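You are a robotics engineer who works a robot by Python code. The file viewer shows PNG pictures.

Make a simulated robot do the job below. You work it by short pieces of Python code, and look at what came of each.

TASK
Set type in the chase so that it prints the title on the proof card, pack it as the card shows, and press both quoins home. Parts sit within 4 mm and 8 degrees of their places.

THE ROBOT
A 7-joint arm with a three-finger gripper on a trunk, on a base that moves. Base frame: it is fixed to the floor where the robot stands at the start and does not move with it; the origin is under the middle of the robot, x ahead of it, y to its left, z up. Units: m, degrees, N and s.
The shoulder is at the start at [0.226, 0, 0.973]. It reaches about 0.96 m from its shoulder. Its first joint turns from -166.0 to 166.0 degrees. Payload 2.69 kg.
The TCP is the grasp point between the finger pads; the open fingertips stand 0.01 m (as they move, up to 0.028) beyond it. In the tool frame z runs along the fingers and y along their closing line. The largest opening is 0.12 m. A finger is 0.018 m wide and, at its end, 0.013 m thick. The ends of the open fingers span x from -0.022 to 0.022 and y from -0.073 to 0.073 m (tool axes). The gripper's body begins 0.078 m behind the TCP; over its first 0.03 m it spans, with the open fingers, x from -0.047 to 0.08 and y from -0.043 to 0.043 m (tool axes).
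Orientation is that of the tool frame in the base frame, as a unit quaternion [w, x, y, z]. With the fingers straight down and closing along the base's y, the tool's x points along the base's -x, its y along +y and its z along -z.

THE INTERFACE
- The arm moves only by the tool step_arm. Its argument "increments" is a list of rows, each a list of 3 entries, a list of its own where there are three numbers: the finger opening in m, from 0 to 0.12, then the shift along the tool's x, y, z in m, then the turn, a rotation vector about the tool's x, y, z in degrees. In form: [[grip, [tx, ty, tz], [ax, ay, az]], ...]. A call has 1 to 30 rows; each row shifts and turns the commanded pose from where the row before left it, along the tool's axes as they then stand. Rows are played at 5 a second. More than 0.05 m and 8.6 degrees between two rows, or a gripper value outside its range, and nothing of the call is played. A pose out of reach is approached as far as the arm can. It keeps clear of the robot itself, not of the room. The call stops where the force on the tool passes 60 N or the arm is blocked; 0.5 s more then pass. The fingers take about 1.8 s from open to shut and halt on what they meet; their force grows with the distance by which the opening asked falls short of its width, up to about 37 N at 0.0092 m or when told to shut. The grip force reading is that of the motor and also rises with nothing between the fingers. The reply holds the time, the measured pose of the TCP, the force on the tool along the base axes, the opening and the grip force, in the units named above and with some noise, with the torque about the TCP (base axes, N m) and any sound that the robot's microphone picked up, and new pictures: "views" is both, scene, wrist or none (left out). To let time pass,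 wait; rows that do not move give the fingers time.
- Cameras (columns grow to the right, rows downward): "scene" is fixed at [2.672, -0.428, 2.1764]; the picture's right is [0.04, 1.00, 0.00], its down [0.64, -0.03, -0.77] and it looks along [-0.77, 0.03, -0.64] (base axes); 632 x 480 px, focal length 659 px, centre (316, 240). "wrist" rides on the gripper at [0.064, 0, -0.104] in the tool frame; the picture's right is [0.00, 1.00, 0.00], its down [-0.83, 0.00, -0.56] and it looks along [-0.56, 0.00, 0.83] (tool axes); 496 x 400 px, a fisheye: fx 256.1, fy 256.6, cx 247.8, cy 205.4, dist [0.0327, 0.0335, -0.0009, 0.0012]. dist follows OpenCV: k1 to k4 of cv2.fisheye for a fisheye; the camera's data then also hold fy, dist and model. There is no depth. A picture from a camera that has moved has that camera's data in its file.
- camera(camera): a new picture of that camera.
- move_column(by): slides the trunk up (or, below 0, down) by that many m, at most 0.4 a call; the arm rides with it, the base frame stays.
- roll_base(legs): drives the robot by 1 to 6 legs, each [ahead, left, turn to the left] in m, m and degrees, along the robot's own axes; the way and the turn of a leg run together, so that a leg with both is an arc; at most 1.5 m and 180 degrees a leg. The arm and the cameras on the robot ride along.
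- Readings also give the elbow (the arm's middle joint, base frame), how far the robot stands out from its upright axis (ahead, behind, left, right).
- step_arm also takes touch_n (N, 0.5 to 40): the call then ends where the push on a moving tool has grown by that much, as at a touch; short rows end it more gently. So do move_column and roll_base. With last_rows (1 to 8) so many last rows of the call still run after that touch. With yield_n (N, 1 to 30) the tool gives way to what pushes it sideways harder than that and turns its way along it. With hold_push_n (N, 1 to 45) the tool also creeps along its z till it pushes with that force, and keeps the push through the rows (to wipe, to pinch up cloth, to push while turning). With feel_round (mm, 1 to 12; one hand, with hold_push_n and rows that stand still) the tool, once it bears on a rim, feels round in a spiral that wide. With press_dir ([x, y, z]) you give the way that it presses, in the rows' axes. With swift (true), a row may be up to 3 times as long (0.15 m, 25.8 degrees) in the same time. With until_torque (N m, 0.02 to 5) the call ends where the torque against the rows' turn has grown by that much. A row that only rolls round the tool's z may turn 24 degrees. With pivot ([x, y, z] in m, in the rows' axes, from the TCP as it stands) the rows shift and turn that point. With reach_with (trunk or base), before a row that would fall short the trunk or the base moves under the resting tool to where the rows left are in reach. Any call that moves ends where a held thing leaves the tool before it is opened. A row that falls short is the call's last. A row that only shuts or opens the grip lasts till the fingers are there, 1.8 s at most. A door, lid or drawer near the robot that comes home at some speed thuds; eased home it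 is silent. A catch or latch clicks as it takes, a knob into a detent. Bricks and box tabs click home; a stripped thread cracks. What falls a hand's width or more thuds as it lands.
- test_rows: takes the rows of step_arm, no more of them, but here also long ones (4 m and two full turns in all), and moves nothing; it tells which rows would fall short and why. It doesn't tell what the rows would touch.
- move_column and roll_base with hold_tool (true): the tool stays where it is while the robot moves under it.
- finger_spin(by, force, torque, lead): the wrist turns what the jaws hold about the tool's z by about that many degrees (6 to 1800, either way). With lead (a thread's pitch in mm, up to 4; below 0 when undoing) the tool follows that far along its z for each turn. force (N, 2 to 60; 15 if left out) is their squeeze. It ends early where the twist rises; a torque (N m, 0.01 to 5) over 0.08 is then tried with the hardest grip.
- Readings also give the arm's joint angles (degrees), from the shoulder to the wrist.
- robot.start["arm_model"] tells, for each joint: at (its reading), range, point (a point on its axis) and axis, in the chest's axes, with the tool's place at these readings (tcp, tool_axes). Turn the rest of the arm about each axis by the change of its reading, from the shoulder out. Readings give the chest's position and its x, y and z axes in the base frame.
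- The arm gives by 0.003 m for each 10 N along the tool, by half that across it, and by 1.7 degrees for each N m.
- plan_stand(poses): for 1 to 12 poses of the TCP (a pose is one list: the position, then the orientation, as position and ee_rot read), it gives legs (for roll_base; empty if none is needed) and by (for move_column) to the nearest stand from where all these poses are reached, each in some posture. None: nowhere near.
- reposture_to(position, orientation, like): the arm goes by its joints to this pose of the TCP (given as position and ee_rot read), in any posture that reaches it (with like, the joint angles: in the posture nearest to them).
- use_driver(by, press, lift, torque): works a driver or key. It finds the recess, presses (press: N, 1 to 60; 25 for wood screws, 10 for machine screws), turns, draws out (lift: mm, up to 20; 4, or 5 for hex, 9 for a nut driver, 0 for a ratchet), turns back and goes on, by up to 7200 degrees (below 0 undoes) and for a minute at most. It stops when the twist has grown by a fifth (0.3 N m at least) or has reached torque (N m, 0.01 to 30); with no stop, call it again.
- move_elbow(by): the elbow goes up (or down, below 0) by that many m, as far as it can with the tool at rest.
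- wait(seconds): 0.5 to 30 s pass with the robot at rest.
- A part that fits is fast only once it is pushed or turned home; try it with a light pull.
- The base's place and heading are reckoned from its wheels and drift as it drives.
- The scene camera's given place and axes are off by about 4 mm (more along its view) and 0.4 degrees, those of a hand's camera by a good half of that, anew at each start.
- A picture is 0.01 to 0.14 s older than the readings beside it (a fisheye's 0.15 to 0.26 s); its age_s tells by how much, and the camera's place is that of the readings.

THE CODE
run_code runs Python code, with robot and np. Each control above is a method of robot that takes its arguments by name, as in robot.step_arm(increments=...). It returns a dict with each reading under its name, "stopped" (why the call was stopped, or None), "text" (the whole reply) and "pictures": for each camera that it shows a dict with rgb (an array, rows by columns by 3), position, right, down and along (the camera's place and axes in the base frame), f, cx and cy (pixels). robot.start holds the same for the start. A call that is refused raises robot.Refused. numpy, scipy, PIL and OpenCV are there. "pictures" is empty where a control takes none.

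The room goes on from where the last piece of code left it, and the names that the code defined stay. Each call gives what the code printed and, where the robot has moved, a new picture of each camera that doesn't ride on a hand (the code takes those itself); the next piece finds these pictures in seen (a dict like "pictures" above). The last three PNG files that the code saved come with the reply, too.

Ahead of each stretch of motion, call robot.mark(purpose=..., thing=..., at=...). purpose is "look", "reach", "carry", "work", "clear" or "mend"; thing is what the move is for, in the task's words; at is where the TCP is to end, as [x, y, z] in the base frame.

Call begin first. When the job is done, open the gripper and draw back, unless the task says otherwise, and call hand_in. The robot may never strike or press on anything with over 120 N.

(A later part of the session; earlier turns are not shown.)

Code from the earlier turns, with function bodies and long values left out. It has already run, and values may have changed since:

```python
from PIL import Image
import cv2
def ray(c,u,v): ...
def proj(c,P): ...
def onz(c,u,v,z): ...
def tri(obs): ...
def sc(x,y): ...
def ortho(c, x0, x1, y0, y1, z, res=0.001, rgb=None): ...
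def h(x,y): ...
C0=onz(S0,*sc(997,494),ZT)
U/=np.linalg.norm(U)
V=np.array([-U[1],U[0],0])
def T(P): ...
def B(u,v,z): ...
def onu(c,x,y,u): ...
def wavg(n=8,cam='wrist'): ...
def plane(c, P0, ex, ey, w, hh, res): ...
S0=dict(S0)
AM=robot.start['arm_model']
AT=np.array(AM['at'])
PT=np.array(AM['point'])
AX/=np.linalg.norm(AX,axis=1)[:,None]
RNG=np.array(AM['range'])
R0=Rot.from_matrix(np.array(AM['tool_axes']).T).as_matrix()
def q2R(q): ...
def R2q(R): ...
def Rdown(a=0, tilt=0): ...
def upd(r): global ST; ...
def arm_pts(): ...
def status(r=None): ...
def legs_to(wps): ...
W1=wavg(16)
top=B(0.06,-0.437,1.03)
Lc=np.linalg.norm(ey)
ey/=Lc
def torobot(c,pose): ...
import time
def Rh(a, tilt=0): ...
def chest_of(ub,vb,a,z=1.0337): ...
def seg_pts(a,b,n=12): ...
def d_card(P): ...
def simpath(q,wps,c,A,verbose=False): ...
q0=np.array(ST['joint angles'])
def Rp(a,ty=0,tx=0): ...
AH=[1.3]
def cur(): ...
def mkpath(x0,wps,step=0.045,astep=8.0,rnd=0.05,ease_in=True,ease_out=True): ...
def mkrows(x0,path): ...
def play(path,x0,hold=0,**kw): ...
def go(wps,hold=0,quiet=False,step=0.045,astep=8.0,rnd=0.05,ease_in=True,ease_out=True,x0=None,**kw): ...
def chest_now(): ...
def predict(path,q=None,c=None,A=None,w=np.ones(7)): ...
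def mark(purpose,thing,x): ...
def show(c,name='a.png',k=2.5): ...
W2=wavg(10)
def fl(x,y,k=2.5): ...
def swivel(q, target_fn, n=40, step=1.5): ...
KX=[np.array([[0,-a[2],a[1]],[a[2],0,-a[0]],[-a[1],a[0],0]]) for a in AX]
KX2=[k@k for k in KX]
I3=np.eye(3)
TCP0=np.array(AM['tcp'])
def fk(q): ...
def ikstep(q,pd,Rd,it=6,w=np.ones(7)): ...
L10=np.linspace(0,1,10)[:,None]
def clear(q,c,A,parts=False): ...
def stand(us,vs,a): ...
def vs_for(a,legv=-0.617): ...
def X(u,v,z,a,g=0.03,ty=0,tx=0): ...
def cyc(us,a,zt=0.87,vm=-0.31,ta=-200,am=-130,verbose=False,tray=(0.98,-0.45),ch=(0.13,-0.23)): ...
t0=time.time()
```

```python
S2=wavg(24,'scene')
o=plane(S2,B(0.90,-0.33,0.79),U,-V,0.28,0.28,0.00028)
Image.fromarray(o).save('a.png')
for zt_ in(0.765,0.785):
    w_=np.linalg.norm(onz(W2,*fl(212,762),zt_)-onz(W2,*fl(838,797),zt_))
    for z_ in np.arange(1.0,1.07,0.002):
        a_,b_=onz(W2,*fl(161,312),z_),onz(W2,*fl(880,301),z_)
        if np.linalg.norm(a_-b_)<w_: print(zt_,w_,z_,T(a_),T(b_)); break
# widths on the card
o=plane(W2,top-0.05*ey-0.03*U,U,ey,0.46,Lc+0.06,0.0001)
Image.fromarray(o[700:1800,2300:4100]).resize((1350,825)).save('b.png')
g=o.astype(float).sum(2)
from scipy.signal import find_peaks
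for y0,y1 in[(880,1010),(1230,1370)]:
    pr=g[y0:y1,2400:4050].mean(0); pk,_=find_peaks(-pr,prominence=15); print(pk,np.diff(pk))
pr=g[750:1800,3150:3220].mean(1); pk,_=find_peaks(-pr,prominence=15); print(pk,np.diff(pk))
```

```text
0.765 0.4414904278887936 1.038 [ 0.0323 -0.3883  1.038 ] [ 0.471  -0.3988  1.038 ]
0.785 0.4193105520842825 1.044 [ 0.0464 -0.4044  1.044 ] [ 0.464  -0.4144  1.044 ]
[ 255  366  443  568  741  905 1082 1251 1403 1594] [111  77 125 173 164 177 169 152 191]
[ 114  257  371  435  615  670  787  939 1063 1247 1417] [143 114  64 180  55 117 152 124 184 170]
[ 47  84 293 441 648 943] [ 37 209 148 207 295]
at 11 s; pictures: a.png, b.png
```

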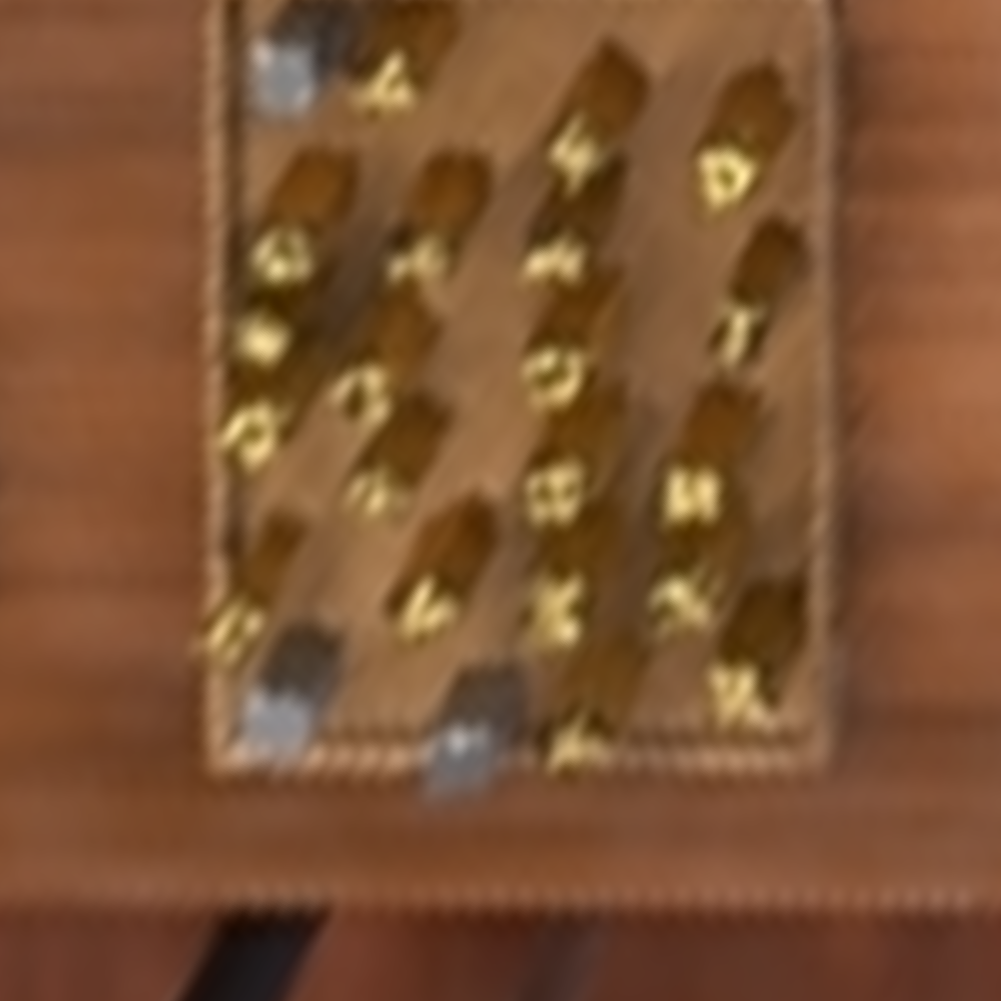

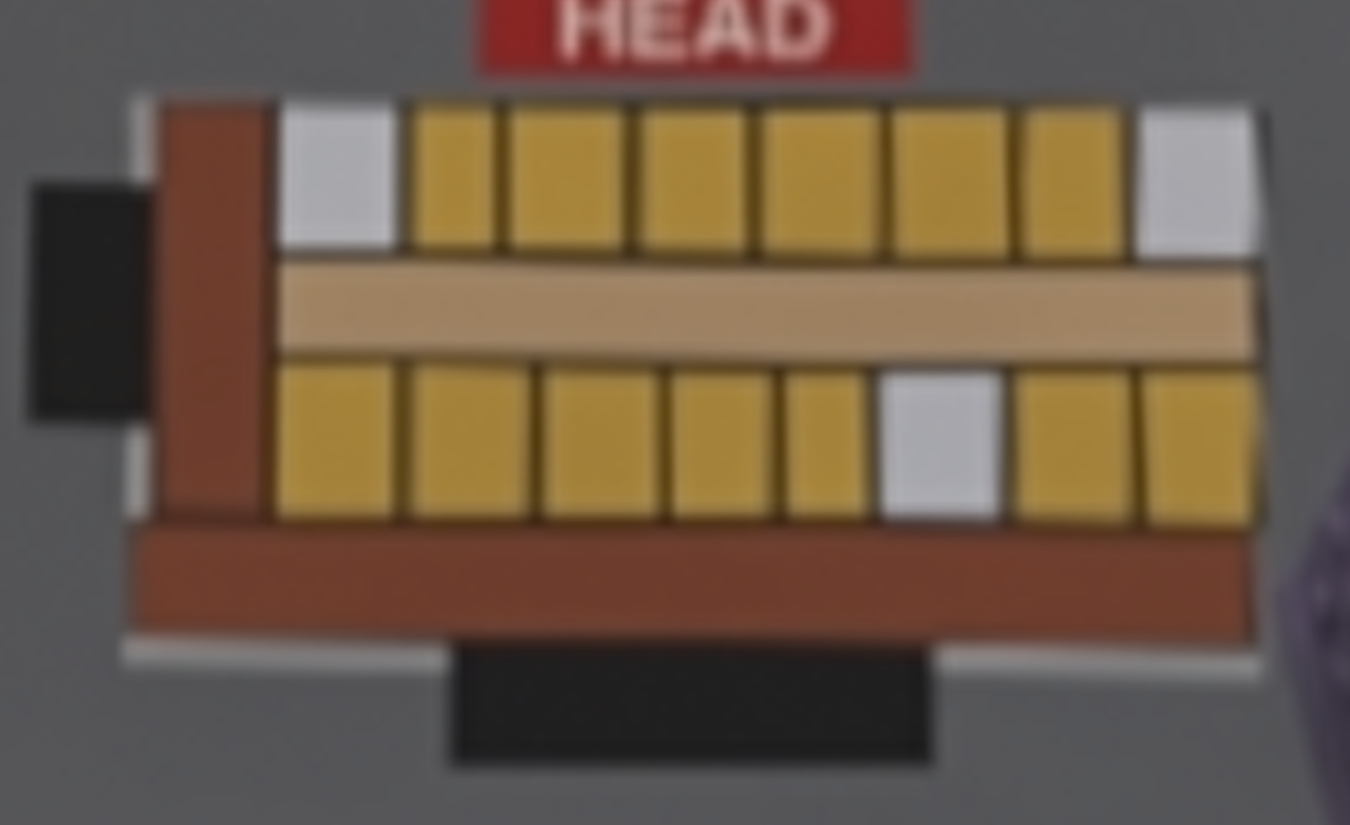

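```python
CARDS=[(0.035,0.475,-0.56,-0.405,-0.365),(0.36,0.80,-0.295,-0.142,-0.10)]
def d_card(P):
    best=np.full(len(P),9.)
    for u0,u1,vf,vt,vb in CARDS:
        du=np.maximum(0,np.maximum(u0-P[:,0],P[:,0]-u1)); ds=[]
        for a_,b_ in [((vf,0.77),(vt,1.04)),((vb,0.77),(vt-0.025,0.995))]:
            a_=np.array(a_);b_=np.array(b_); q=P[:,1:]-a_; t=np.clip(q@(b_-a_)/((b_-a_)@(b_-a_)),0,1)
            ds.append(np.linalg.norm(q-t[:,None]*(b_-a_),axis=1))
        best=np.minimum(best,np.hypot(du,np.minimum(*ds)))
    return best
x0=cur()
wp=[X(0.62,-0.50,1.06,-25,0.11),X(0.837,-0.37,0.96,-54,0.12)]
pa=mkpath(x0,wp,rnd=0.15); o=predict(pa); print(o.round(2))
print(robot.test_rows(increments=mkrows(x0,pa))['text'])
if o[:,-3].min()>0.05:
    mark('reach','type in the tray',X(1.0,-0.42,0.96,0)); r=play(pa,x0); status(r)
```

```text
[[  14.54  115.25  -53.21  123.22  -62.6   111.8   -59.14    0.65   -0.52    1.21    0.18    0.08    0.  ]
 [  21.44  111.31  -50.13  125.4   -60.9   113.66  -59.92    0.69   -0.52    1.19    0.16    0.08    0.  ]
 [  29.7   108.89  -48.34  126.72  -59.11  113.86  -62.83    0.74   -0.53    1.17    0.15    0.08    0.  ]
 [  37.93  106.64  -47.47  127.13  -57.95  114.05  -66.84    0.79   -0.55    1.16    0.13    0.07    0.  ]
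 [  45.88  104.71  -47.64  126.59  -57.52  114.19  -71.71    0.83   -0.57    1.15    0.12    0.07    0.  ]
 [  53.16  103.1   -48.87  125.31  -58.11  114.26  -76.88    0.86   -0.6     1.14    0.11    0.06    0.  ]
 [  59.48  101.77  -50.95  123.34  -59.63  114.26  -81.96    0.89   -0.63    1.13    0.12    0.05    0.  ]
 [  64.61  100.57  -53.57  120.73  -62.    114.2   -86.6     0.9    -0.65    1.12    0.14    0.05    0.  ]
 [  68.46   99.33  -56.43  117.6   -65.13  114.1   -90.56    0.92   -0.67    1.11    0.15    0.04    0.  ]
 [  70.74   97.31  -58.83  114.01  -69.25  114.65  -93.53    0.93   -0.68    1.1     0.18    0.03    0.  ]
 [  72.36   95.68  -61.36  110.02  -73.65  114.47  -96.15    0.93   -0.69    1.09    0.21    0.03    0.  ]
 [  73.34   94.39  -63.91  105.47  -77.97  113.72  -98.51    0.93   -0.69    1.08    0.18    0.03    0.  ]
 [  73.65   93.43  -66.32  100.11  -81.95  112.6  -100.76    0.94   -0.7     1.07    0.16    0.03    0.  ]
 [  73.46   92.93  -67.92   95.86  -84.5   111.61 -102.28    0.94   -0.69    1.07    0.14    0.03    0.  ]
 [  73.24   92.72  -68.69   93.57  -85.7   111.06 -103.02    0.94   -0.69    1.06    0.14    0.03    0.  ]]
every row is in reach
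t 14.5 stop None TCP [ 0.837  -0.3712  0.9572] a -53.7 tilt 0.1 open 0.1186 gf 0.0 F [-0.1, 0.9, 0.1]
  q [76.4, 102.5, -78.2, 93.8, -76.3, 100.5, -105.0] elbow [ 0.9352 -0.7096  1.1179] sh [ 0.6035 -0.835   1.0324] base [ 0.6083 -1.0626] 1.3
at 14 s; pictures: scene
```

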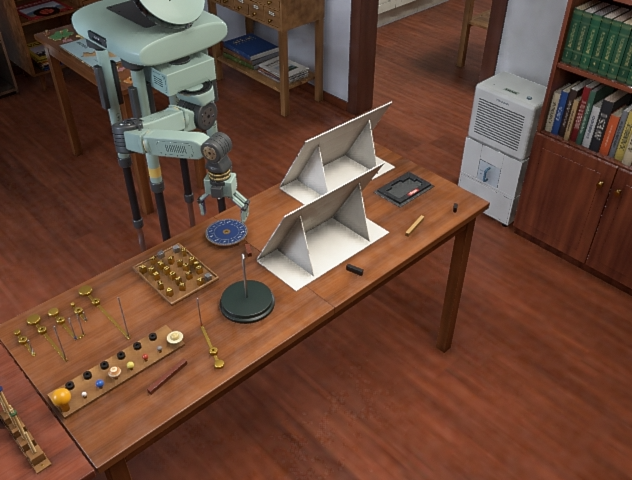

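```python
W3=wavg(8); show(W3,'b.png',2)
L=legs_to([(0.400,-0.850,-35)]); print(L)
r=upd(robot.roll_base(legs=L)); AH[0]=-90; status(r); print(r['text'])
W4=wavg(16); show(W4)
```

```text
[[0.14548889089288417, 0.2654600796848227, -36.2903037580791]]
t 17.2 stop None TCP [ 0.9876 -0.4289  0.9575] a -89.9 tilt 0.1 open 0.1186 gf 0.1 F [-1.2, 0.3, -0.1]
  q [76.4, 102.5, -78.1, 93.9, -76.4, 100.5, -104.9] elbow [ 0.8658 -0.7621  1.1164] sh [ 0.5274 -0.6674  1.0323] base [ 0.3987 -0.8522] -34.5
time_s: 17.2
position: [1.103, -0.7613, 0.9575]
ee_rot: [0.0, 0.418, 0.909, 0.001]
wrist_force: [-1.2, 0.3, -0.1]
ft_torque: [0.0, 0.01, 0.02]
opening: 0.1186
grasp_force: 0.1
joint angles: [76.4, 102.5, -78.1, 93.9, -76.4, 100.5, -104.9]
elbow: [0.7706, -0.8851, 1.1164]
trunk travel left (down, up): [-0.61, 0.003]
robot x, y, heading: [0.3987, -0.5885, 6.0]
stands out: [0.762, 0.306, 0.306, 0.399]
chest position: [0.5233, -0.5763, 1.0323]
chest axes: [[0.995, 0.0999, 0.0001], [-0.0999, 0.995, 0.0003], [0.0, -0.0003, 1.0]]
at 17 s; pictures: scene, b.png, a.png
```

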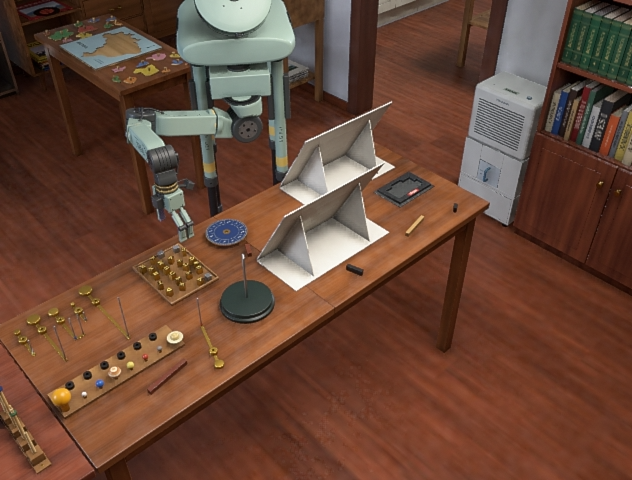

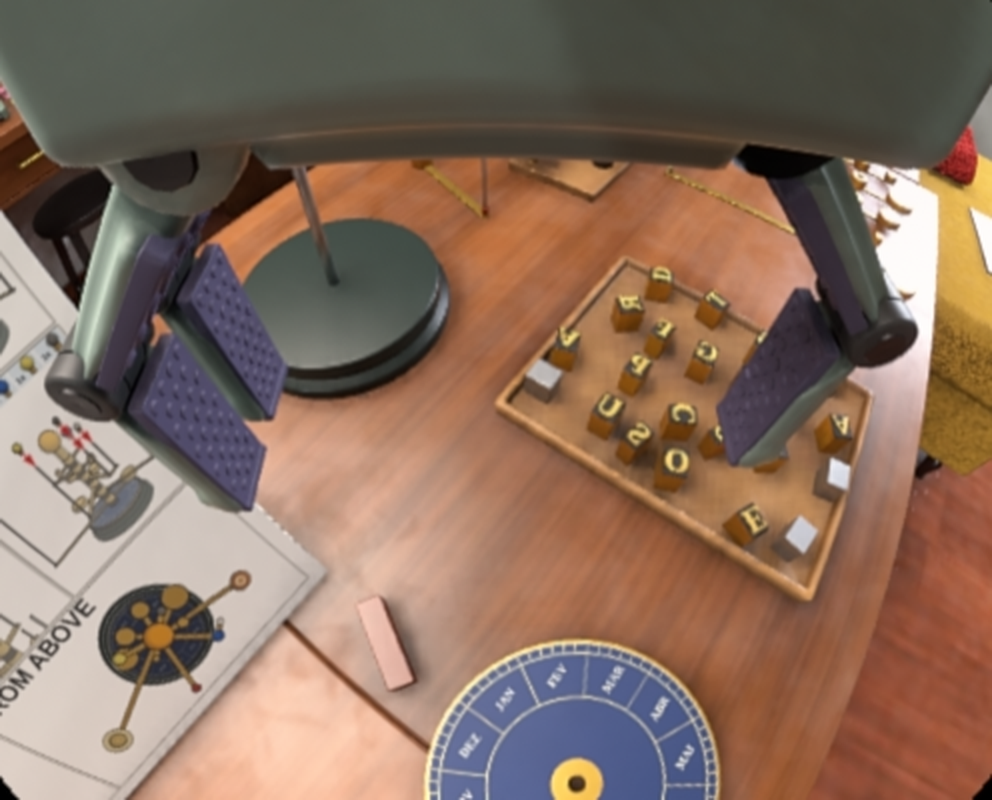

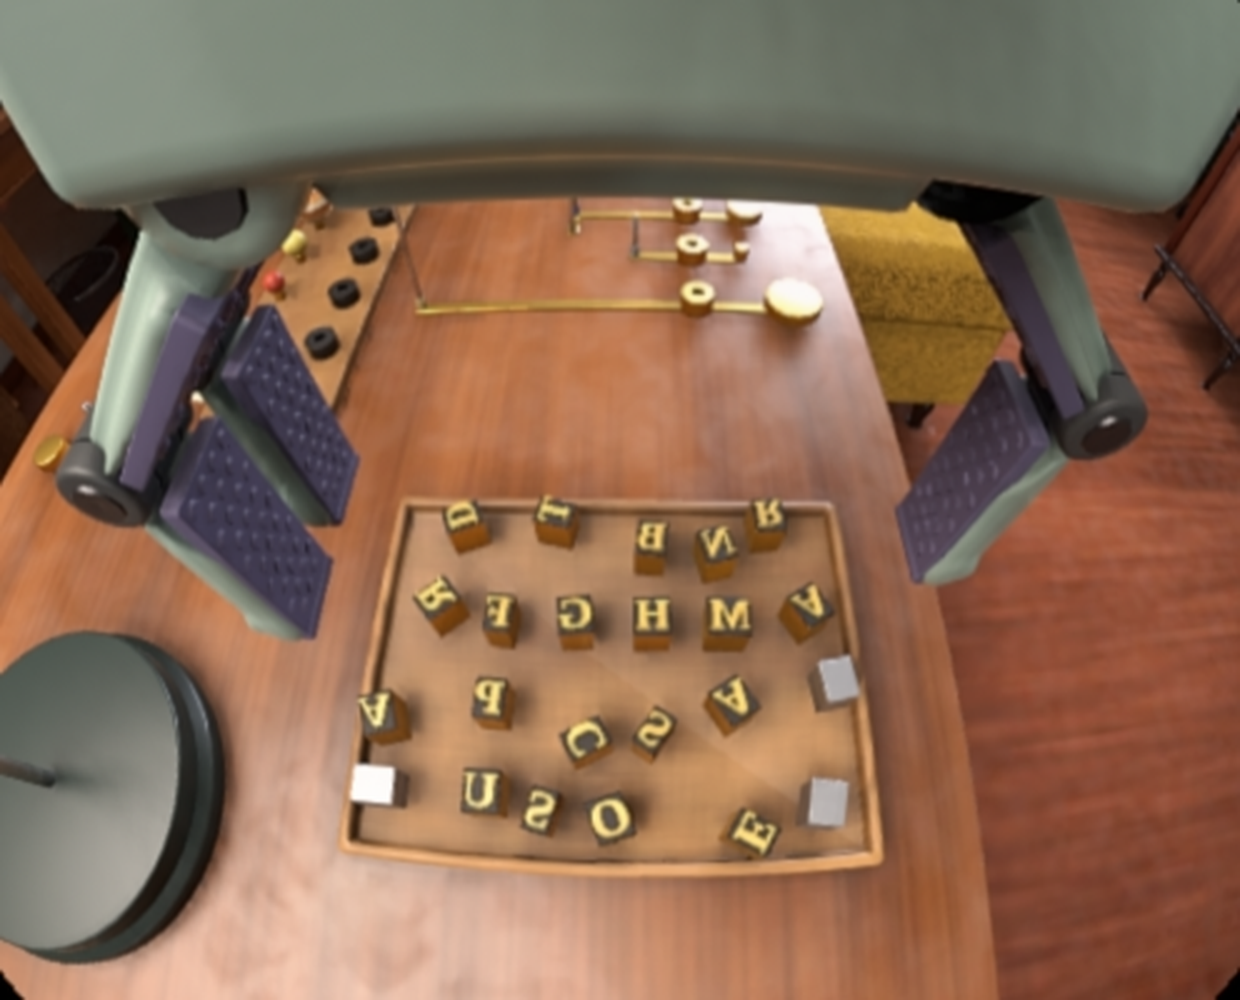

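```python
W4=wavg(32)
def crop(c,x0,y0,x1,y1,k,name):
    # coordinates in the flipped picture
    im=c['rgb'][::-1,::-1][y0:y1,x0:x1]
    Image.fromarray(im).resize(((x1-x0)*k,(y1-y0)*k),Image.BICUBIC).save(name)
    return lambda x,y:(495-(x0+(x+.5)/k-.5),399-(y0+(y+.5)/k-.5))
f4=crop(W4,130,190,360,360,6,'a.png')
f3=crop(W3,240,120,445,310,6,'b.png')
```

```text
at 17 s; pictures: a.png, b.png
```

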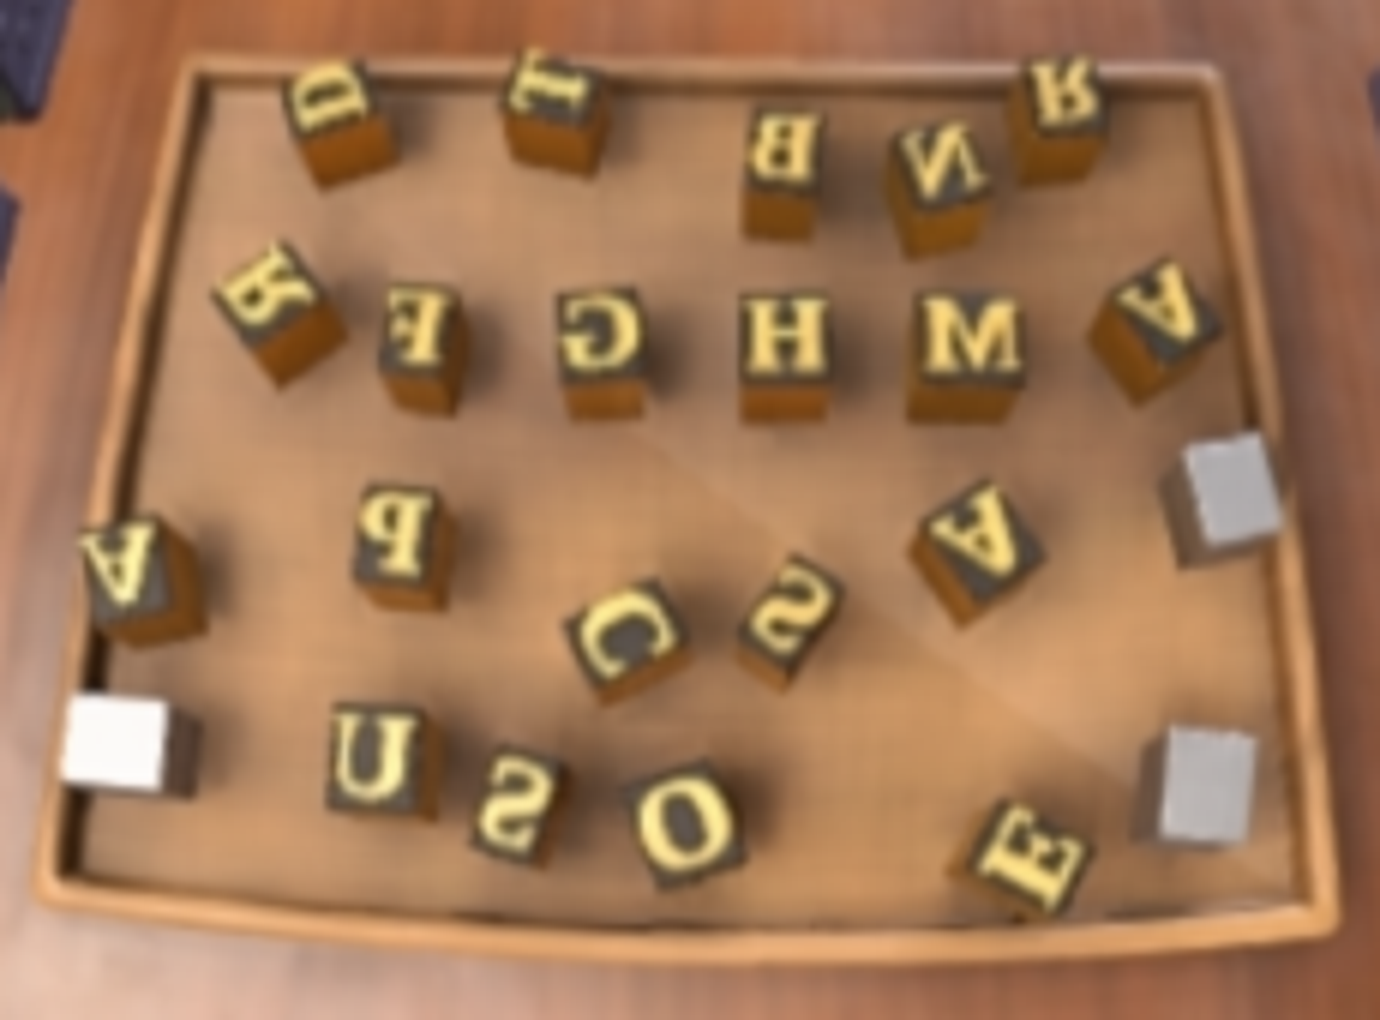

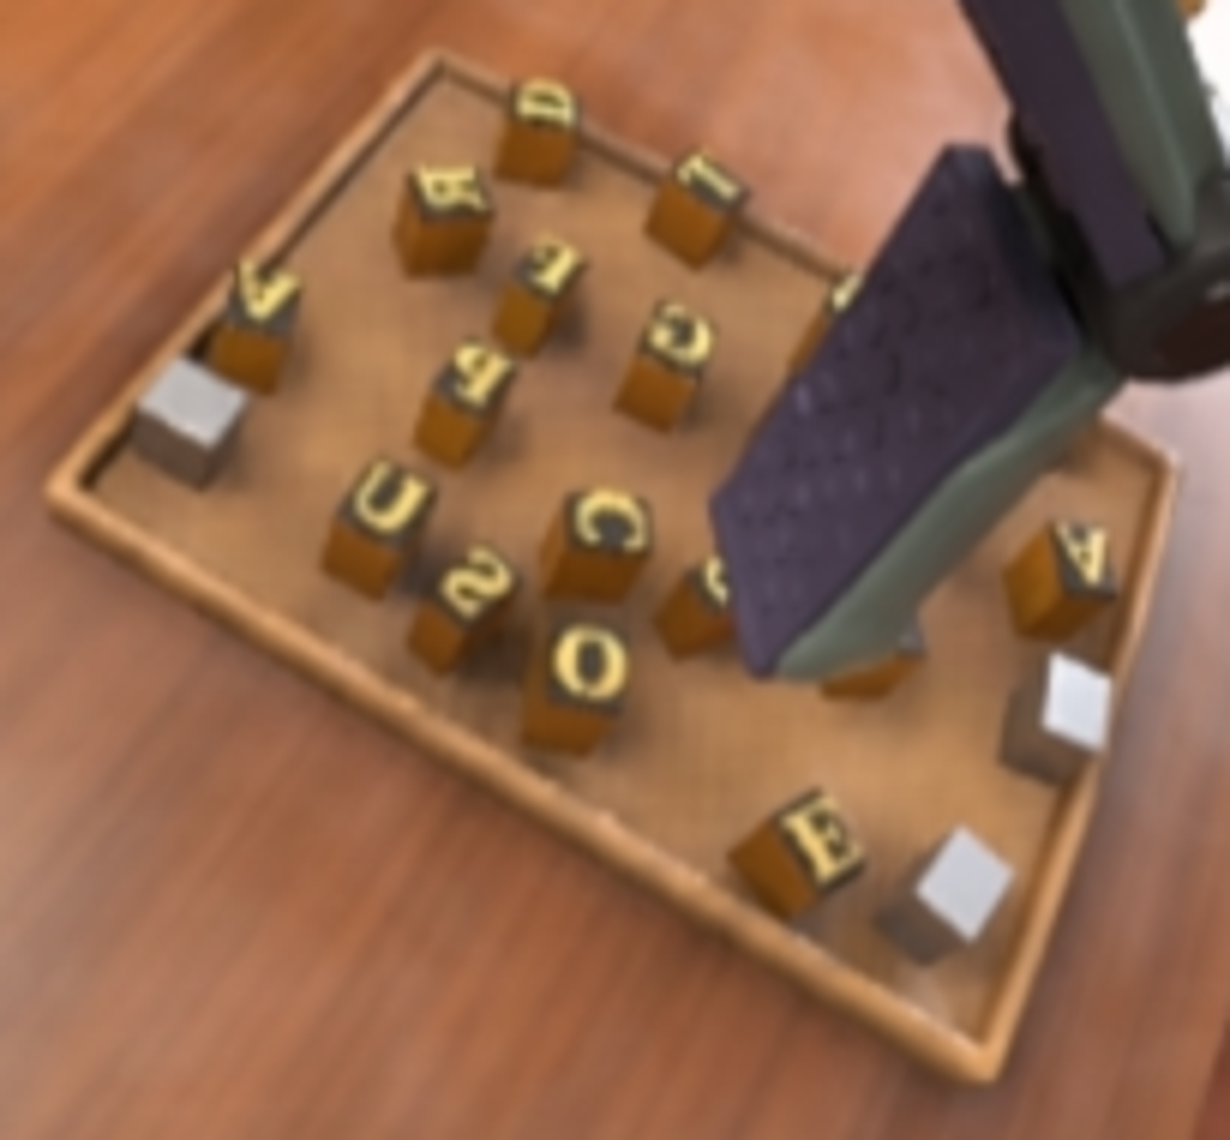

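```python
for n,p4,p3 in [('spA top',(116,742),(192,403)),('spB top',(1228,488),(1076,702)),('spC top',(1208,785),(963,885)),('O',(685,824),(590,663)),('S',(518,805),(477,583)),('U',(376,758),(392,500)),('C',(626,633),(610,521)),('G',(603,334),(680,338)),('D',(330,96),(545,103)),('E',(1035,856),(826,840)),
    ('footG',(568,420),(616,405)),('footG2',(641,417),(668,432)),('footT',(590,180),(695,268)),('footD',(327,190),(497,180)),('foot spB',(1180,570),(1000,760)),('rim1',(48,895),(55,492)),('rim2',(1330,925),(990,1075)),('rim3',(192,68),(438,55)),('rim4',(1215,70),(1172,458))]:
    P,e=tri([(W4,*f4(*p4)),(W3,*f3(*p3))]); print(n,T(P),e)
import subprocess,glob
print(glob.glob('/usr/share/fonts/**/*.ttf',recursive=True)[:40])
import PIL; print(PIL.__version__,cv2.__version__)
```

```text
spA top [ 0.9536 -0.324   0.7949] [array([2.6, 0.7]), array([-1.5, -1.6])]
spB top [ 1.     -0.5192  0.802 ] [array([ 2.6, -0.2]), array([-2. , -0.9])]
spC top [ 0.9483 -0.5101  0.7997] [array([ 3.1, -0.1]), array([-2.4, -1.2])]
O [ 0.9449 -0.423   0.8023] [array([3.4, 0.4]), array([-2.2, -1.7])]
S [ 0.9474 -0.3959  0.8017] [array([3.3, 0.5]), array([-2.1, -1.8])]
U [ 0.954  -0.3721  0.8014] [array([3. , 0.6]), array([-1.8, -1.7])]
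C [ 0.9769 -0.4126  0.8016] [array([3.4, 0.4]), array([-2.2, -1.7])]
G [ 1.0322 -0.4065  0.8004] [array([3.3, 0.5]), array([-2.1, -1.6])]
D [ 1.085  -0.3476  0.7971] [array([3. , 0.8]), array([-1.8, -1.7])]
E [ 0.9383 -0.4793  0.8036] [array([3.1, 0.1]), array([-2.2, -1.3])]
footG [ 1.0221 -0.3998  0.7809] [array([2.4, 0.4]), array([-1.5, -1.2])]
footG2 [ 1.0229 -0.4136  0.7809] [array([2.5, 0.3]), array([-1.6, -1.2])]
footT [ 1.0744 -0.4008  0.7811] [array([3. , 0.5]), array([-2. , -1.5])]
footD [ 1.0749 -0.3437  0.7744] [array([2.6, 0.7]), array([-1.6, -1.5])]
foot spB [ 0.9896 -0.5138  0.7844] [array([ 2.7, -0.1]), array([-2.1, -1. ])]
rim1 [ 0.9256 -0.3087  0.7806] [array([2.7, 0.7]), array([-1.6, -1.7])]
rim2 [ 0.9228 -0.5346  0.7874] [array([ 2.5, -0.1]), array([-2., -1.])]
rim3 [ 1.1014 -0.3104  0.7811] [array([2.1, 0.7]), array([-1.2, -1.3])]
rim4 [ 1.0946 -0.5333  0.7902] [array([ 3.3, -0.4]), array([-2.7, -0.9])]
[]
12.3.0 4.12.0
at 17 s; pictures: none, as the robot has not moved
```

```python
def topview(c,u0,u1,v0,v1,z,res,interp=cv2.INTER_CUBIC):
    us=np.arange(u0,u1,res); vs=np.arange(v1,v0,-res); UU,VV=np.meshgrid(us,vs)
    P=C0+UU[...,None]*U+VV[...,None]*V; P[...,2]=z
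    uv=proj(c,P).astype(np.float32)
    return cv2.remap(c['rgb'],uv[...,0],uv[...,1],interp)
def grid(o,u0,u1,v0,v1,res,d=0.02):
    o=o.copy()
    for u in np.arange(np.ceil(u0/d)*d,u1,d):
        x=int(round((u-u0)/res)); cv2.line(o,(x,0),(x,12),(0,255,255),1); cv2.putText(o,'%.2f'%u,(x-16,26),0,0.45,(255,255,255),1)
    for v in np.arange(np.ceil(v0/d)*d,v1,d):
        y=int(round((v1-v)/res)); cv2.line(o,(0,y),(12,y),(0,255,255),1); cv2.putText(o,'%.2f'%v,(14,y+4),0,0.45,(255,255,255),1)
    return o
o=topview(W4,0.91,1.12,-0.55,-0.30,0.801,0.0002)
Image.fromarray(grid(o,0.91,1.12,-0.55,-0.30,0.0002)).save('a.png')
```

```text
at 17 s; pictures: a.png
```

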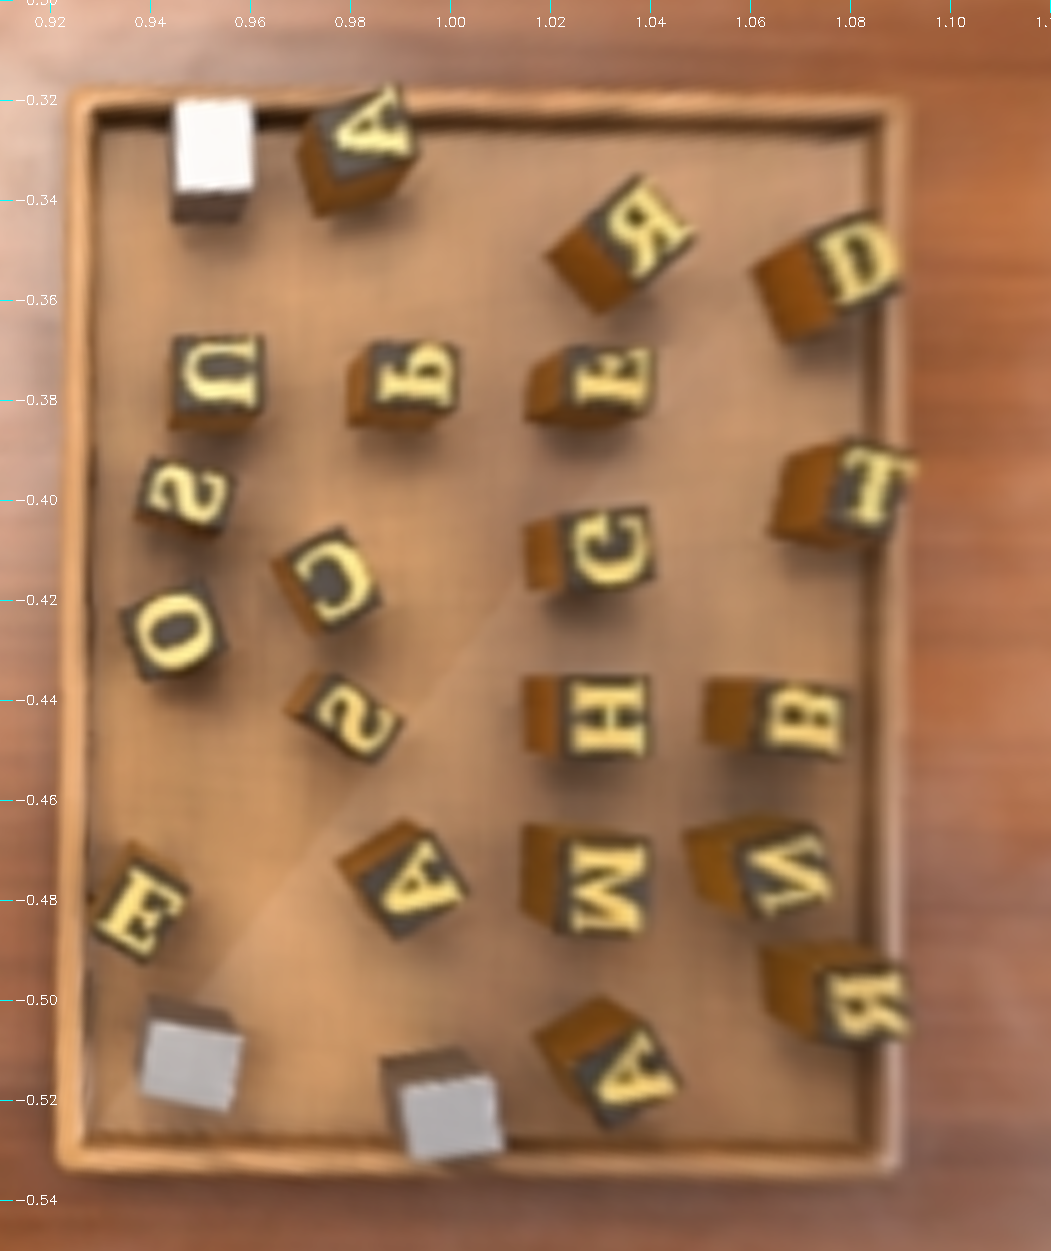

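```python
x0=cur()
wp=[X(0.949,-0.513,0.862,-188,0.03)]
pa=mkpath(x0,wp); o=predict(pa); print(o[[0,len(o)//2,-1]].round(2)); print(robot.test_rows(increments=mkrows(x0,pa))['text'])
mark('reach','space',X(0.949,-0.513,0.815,0)); r=play(pa,x0); status(r)
W5=wavg(16); show(W5)
```

```text
[[  77.14  102.54  -78.42   94.95  -76.25  100.08 -100.64    0.86   -0.77    1.12    0.18    0.02    0.  ]
 [  86.6   102.41  -83.83  106.58  -76.37   92.22  -45.32    0.85   -0.82    1.11    0.18    0.      0.  ]
 [  92.77  102.81  -88.45  113.51  -77.64   86.32   -6.25    0.83   -0.85    1.11    0.18   -0.02    0.  ]]
every row is in reach
t 20.8 stop None TCP [ 0.9501 -0.5097  0.8622] a 171.9 tilt 0.3 open 0.0299 gf 0.2 F [-0.6, -0.5, 0.2]
  q [92.6, 102.8, -88.6, 113.4, -77.7, 86.0, -6.2] elbow [ 0.8298 -0.8524  1.1141] sh [ 0.5271 -0.667   1.0323] base [ 0.3985 -0.8519] -34.5
at 21 s; pictures: scene, a.png
```

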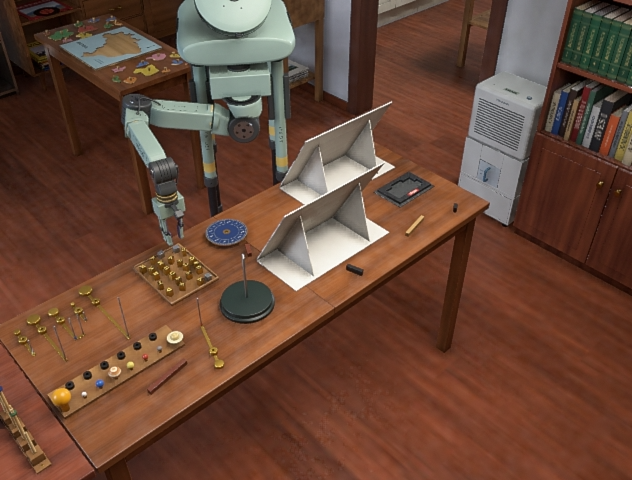

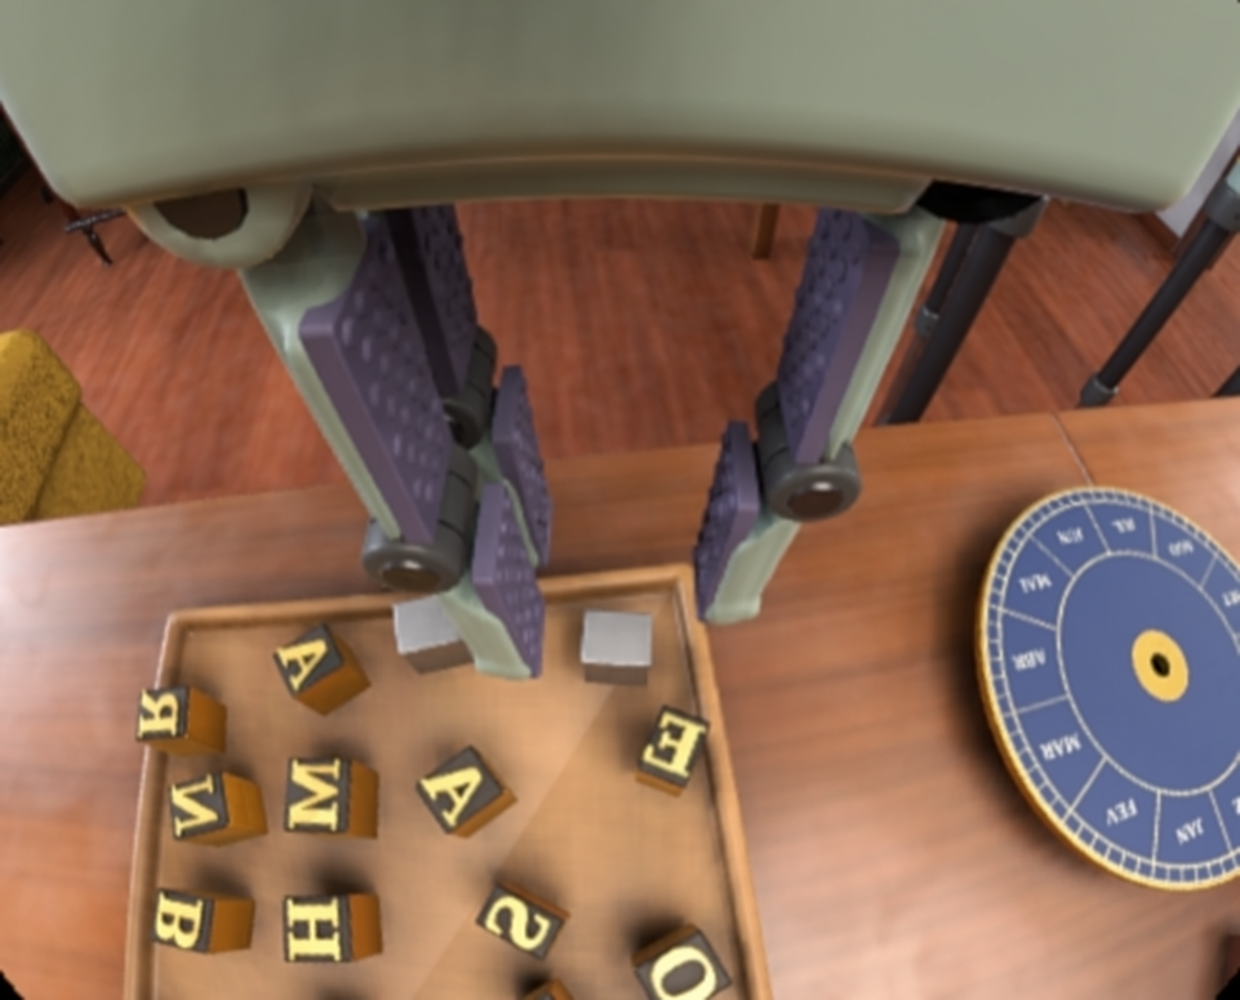

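```python
rr=robot.camera(camera='wrist'); print(rr['text'])
from scipy import ndimage as ndi
from scipy.optimize import least_squares
LET=dict(D=(1.082,-0.352,-160),T=(1.085,-0.397,-10),R1=(1.040,-0.345,40),R2=(1.083,-0.501,-90),N=(1.068,-0.474,-70),A1=(0.985,-0.326,108),A2=(0.993,-0.476,130),A3=(1.036,-0.515,122),E=(0.938,-0.483,148),C=(0.977,-0.415,32),S1=(0.947,-0.399,73),S2=(0.981,-0.444,55),O=(0.945,-0.426,110),
 U=(0.954,-0.374,-90),P=(0.993,-0.375,-90),F=(1.032,-0.376,-90),G=(1.032,-0.410,-85),H=(1.032,-0.443,-90),B=(1.071,-0.444,-90),M=(1.032,-0.477,-90))
def yellow(im):
    im=im.astype(float); return np.clip((np.minimum(im[...,0],im[...,1]*1.12)-150)/60,0,1)*np.clip((im[...,1]/np.maximum(im[...,0],1)-0.74)/0.06,0,1)*np.clip((0.72-im[...,2]/np.maximum(im[...,1],1))/0.08,0,1)
def glyph(c,u,v,z=0.801,R=0.013,res=0.0002):
    o=topview(c,u-R,u+R,v-R,v+R,z,res); y=yellow(o)
    lab,n=ndi.label(ndi.binary_dilation(y>0.3,iterations=6))
    if n==0: return None
    sm=ndi.sum(y,lab,range(1,n+1)); y=y*(lab==1+np.argmax(sm)); cy_,cx_=ndi.center_of_mass(y)
    return u-R+cx_*res,v+R-cy_*res,y.sum()*res*res*1e6,o,y
tiles=[];OBS={}
for k in['E','A2','A3','R2','N','M','H','B','S2']:
    row=[]
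    for nm,c in(('W4',W4),('W5',W5)):
        g=glyph(c,*LET[k][:2]); g=glyph(c,g[0],g[1]); OBS[(nm,k)]=proj(c,B(g[0],g[1],0.801)); row+= [g[3][:130,:130],np.repeat((g[4][:130,:130]*255).astype(np.uint8)[...,None],3,2)]
    tiles.append(np.vstack(row))
    P,e=tri([(W4,*OBS[('W4',k)]),(W5,*OBS[('W5',k)])]); print(k,T(P),e)
Image.fromarray(np.hstack(tiles)).save('a.png')
f5=crop(W5,170,130,330,290,8,'b.png')
f4b=crop(W4,60,110,440,270,4,'c.png')
```

```text
taken
E [ 0.9374 -0.4792  0.7982] [array([2.9, 0.3]), array([-0.1,  4.4])]
A2 [ 0.9709 -0.459   0.8973] [array([2.3, 3.5]), array([-8.7,  5.9])]
A3 [ 1.0372 -0.5128  0.8034] [array([2.9, 1. ]), array([-2.1,  4.4])]
R2 [ 1.0679 -0.4904  0.8259] [array([ 2.8, -0.4]), array([0.1, 4.9])]
N [ 1.0446 -0.4652  0.8421] [array([ 2.2, -1.2]), array([1.9, 4.3])]
M [ 0.9953 -0.4601  0.8874] [array([ 1.8, -1.7]), array([3.7, 4.2])]
H [ 1.0071 -0.4406  0.8605] [array([ 0.1, -0.3]), array([0.7, 0. ])]
B [ 1.0467 -0.4406  0.8422] [array([ 1.1, -1.2]), array([2.2, 2.3])]
S2 [ 0.9759 -0.4409  0.8348] [array([1.2, 2.8]), array([-5.1,  2.7])]
at 21 s; pictures: a.png, b.png, c.png
```

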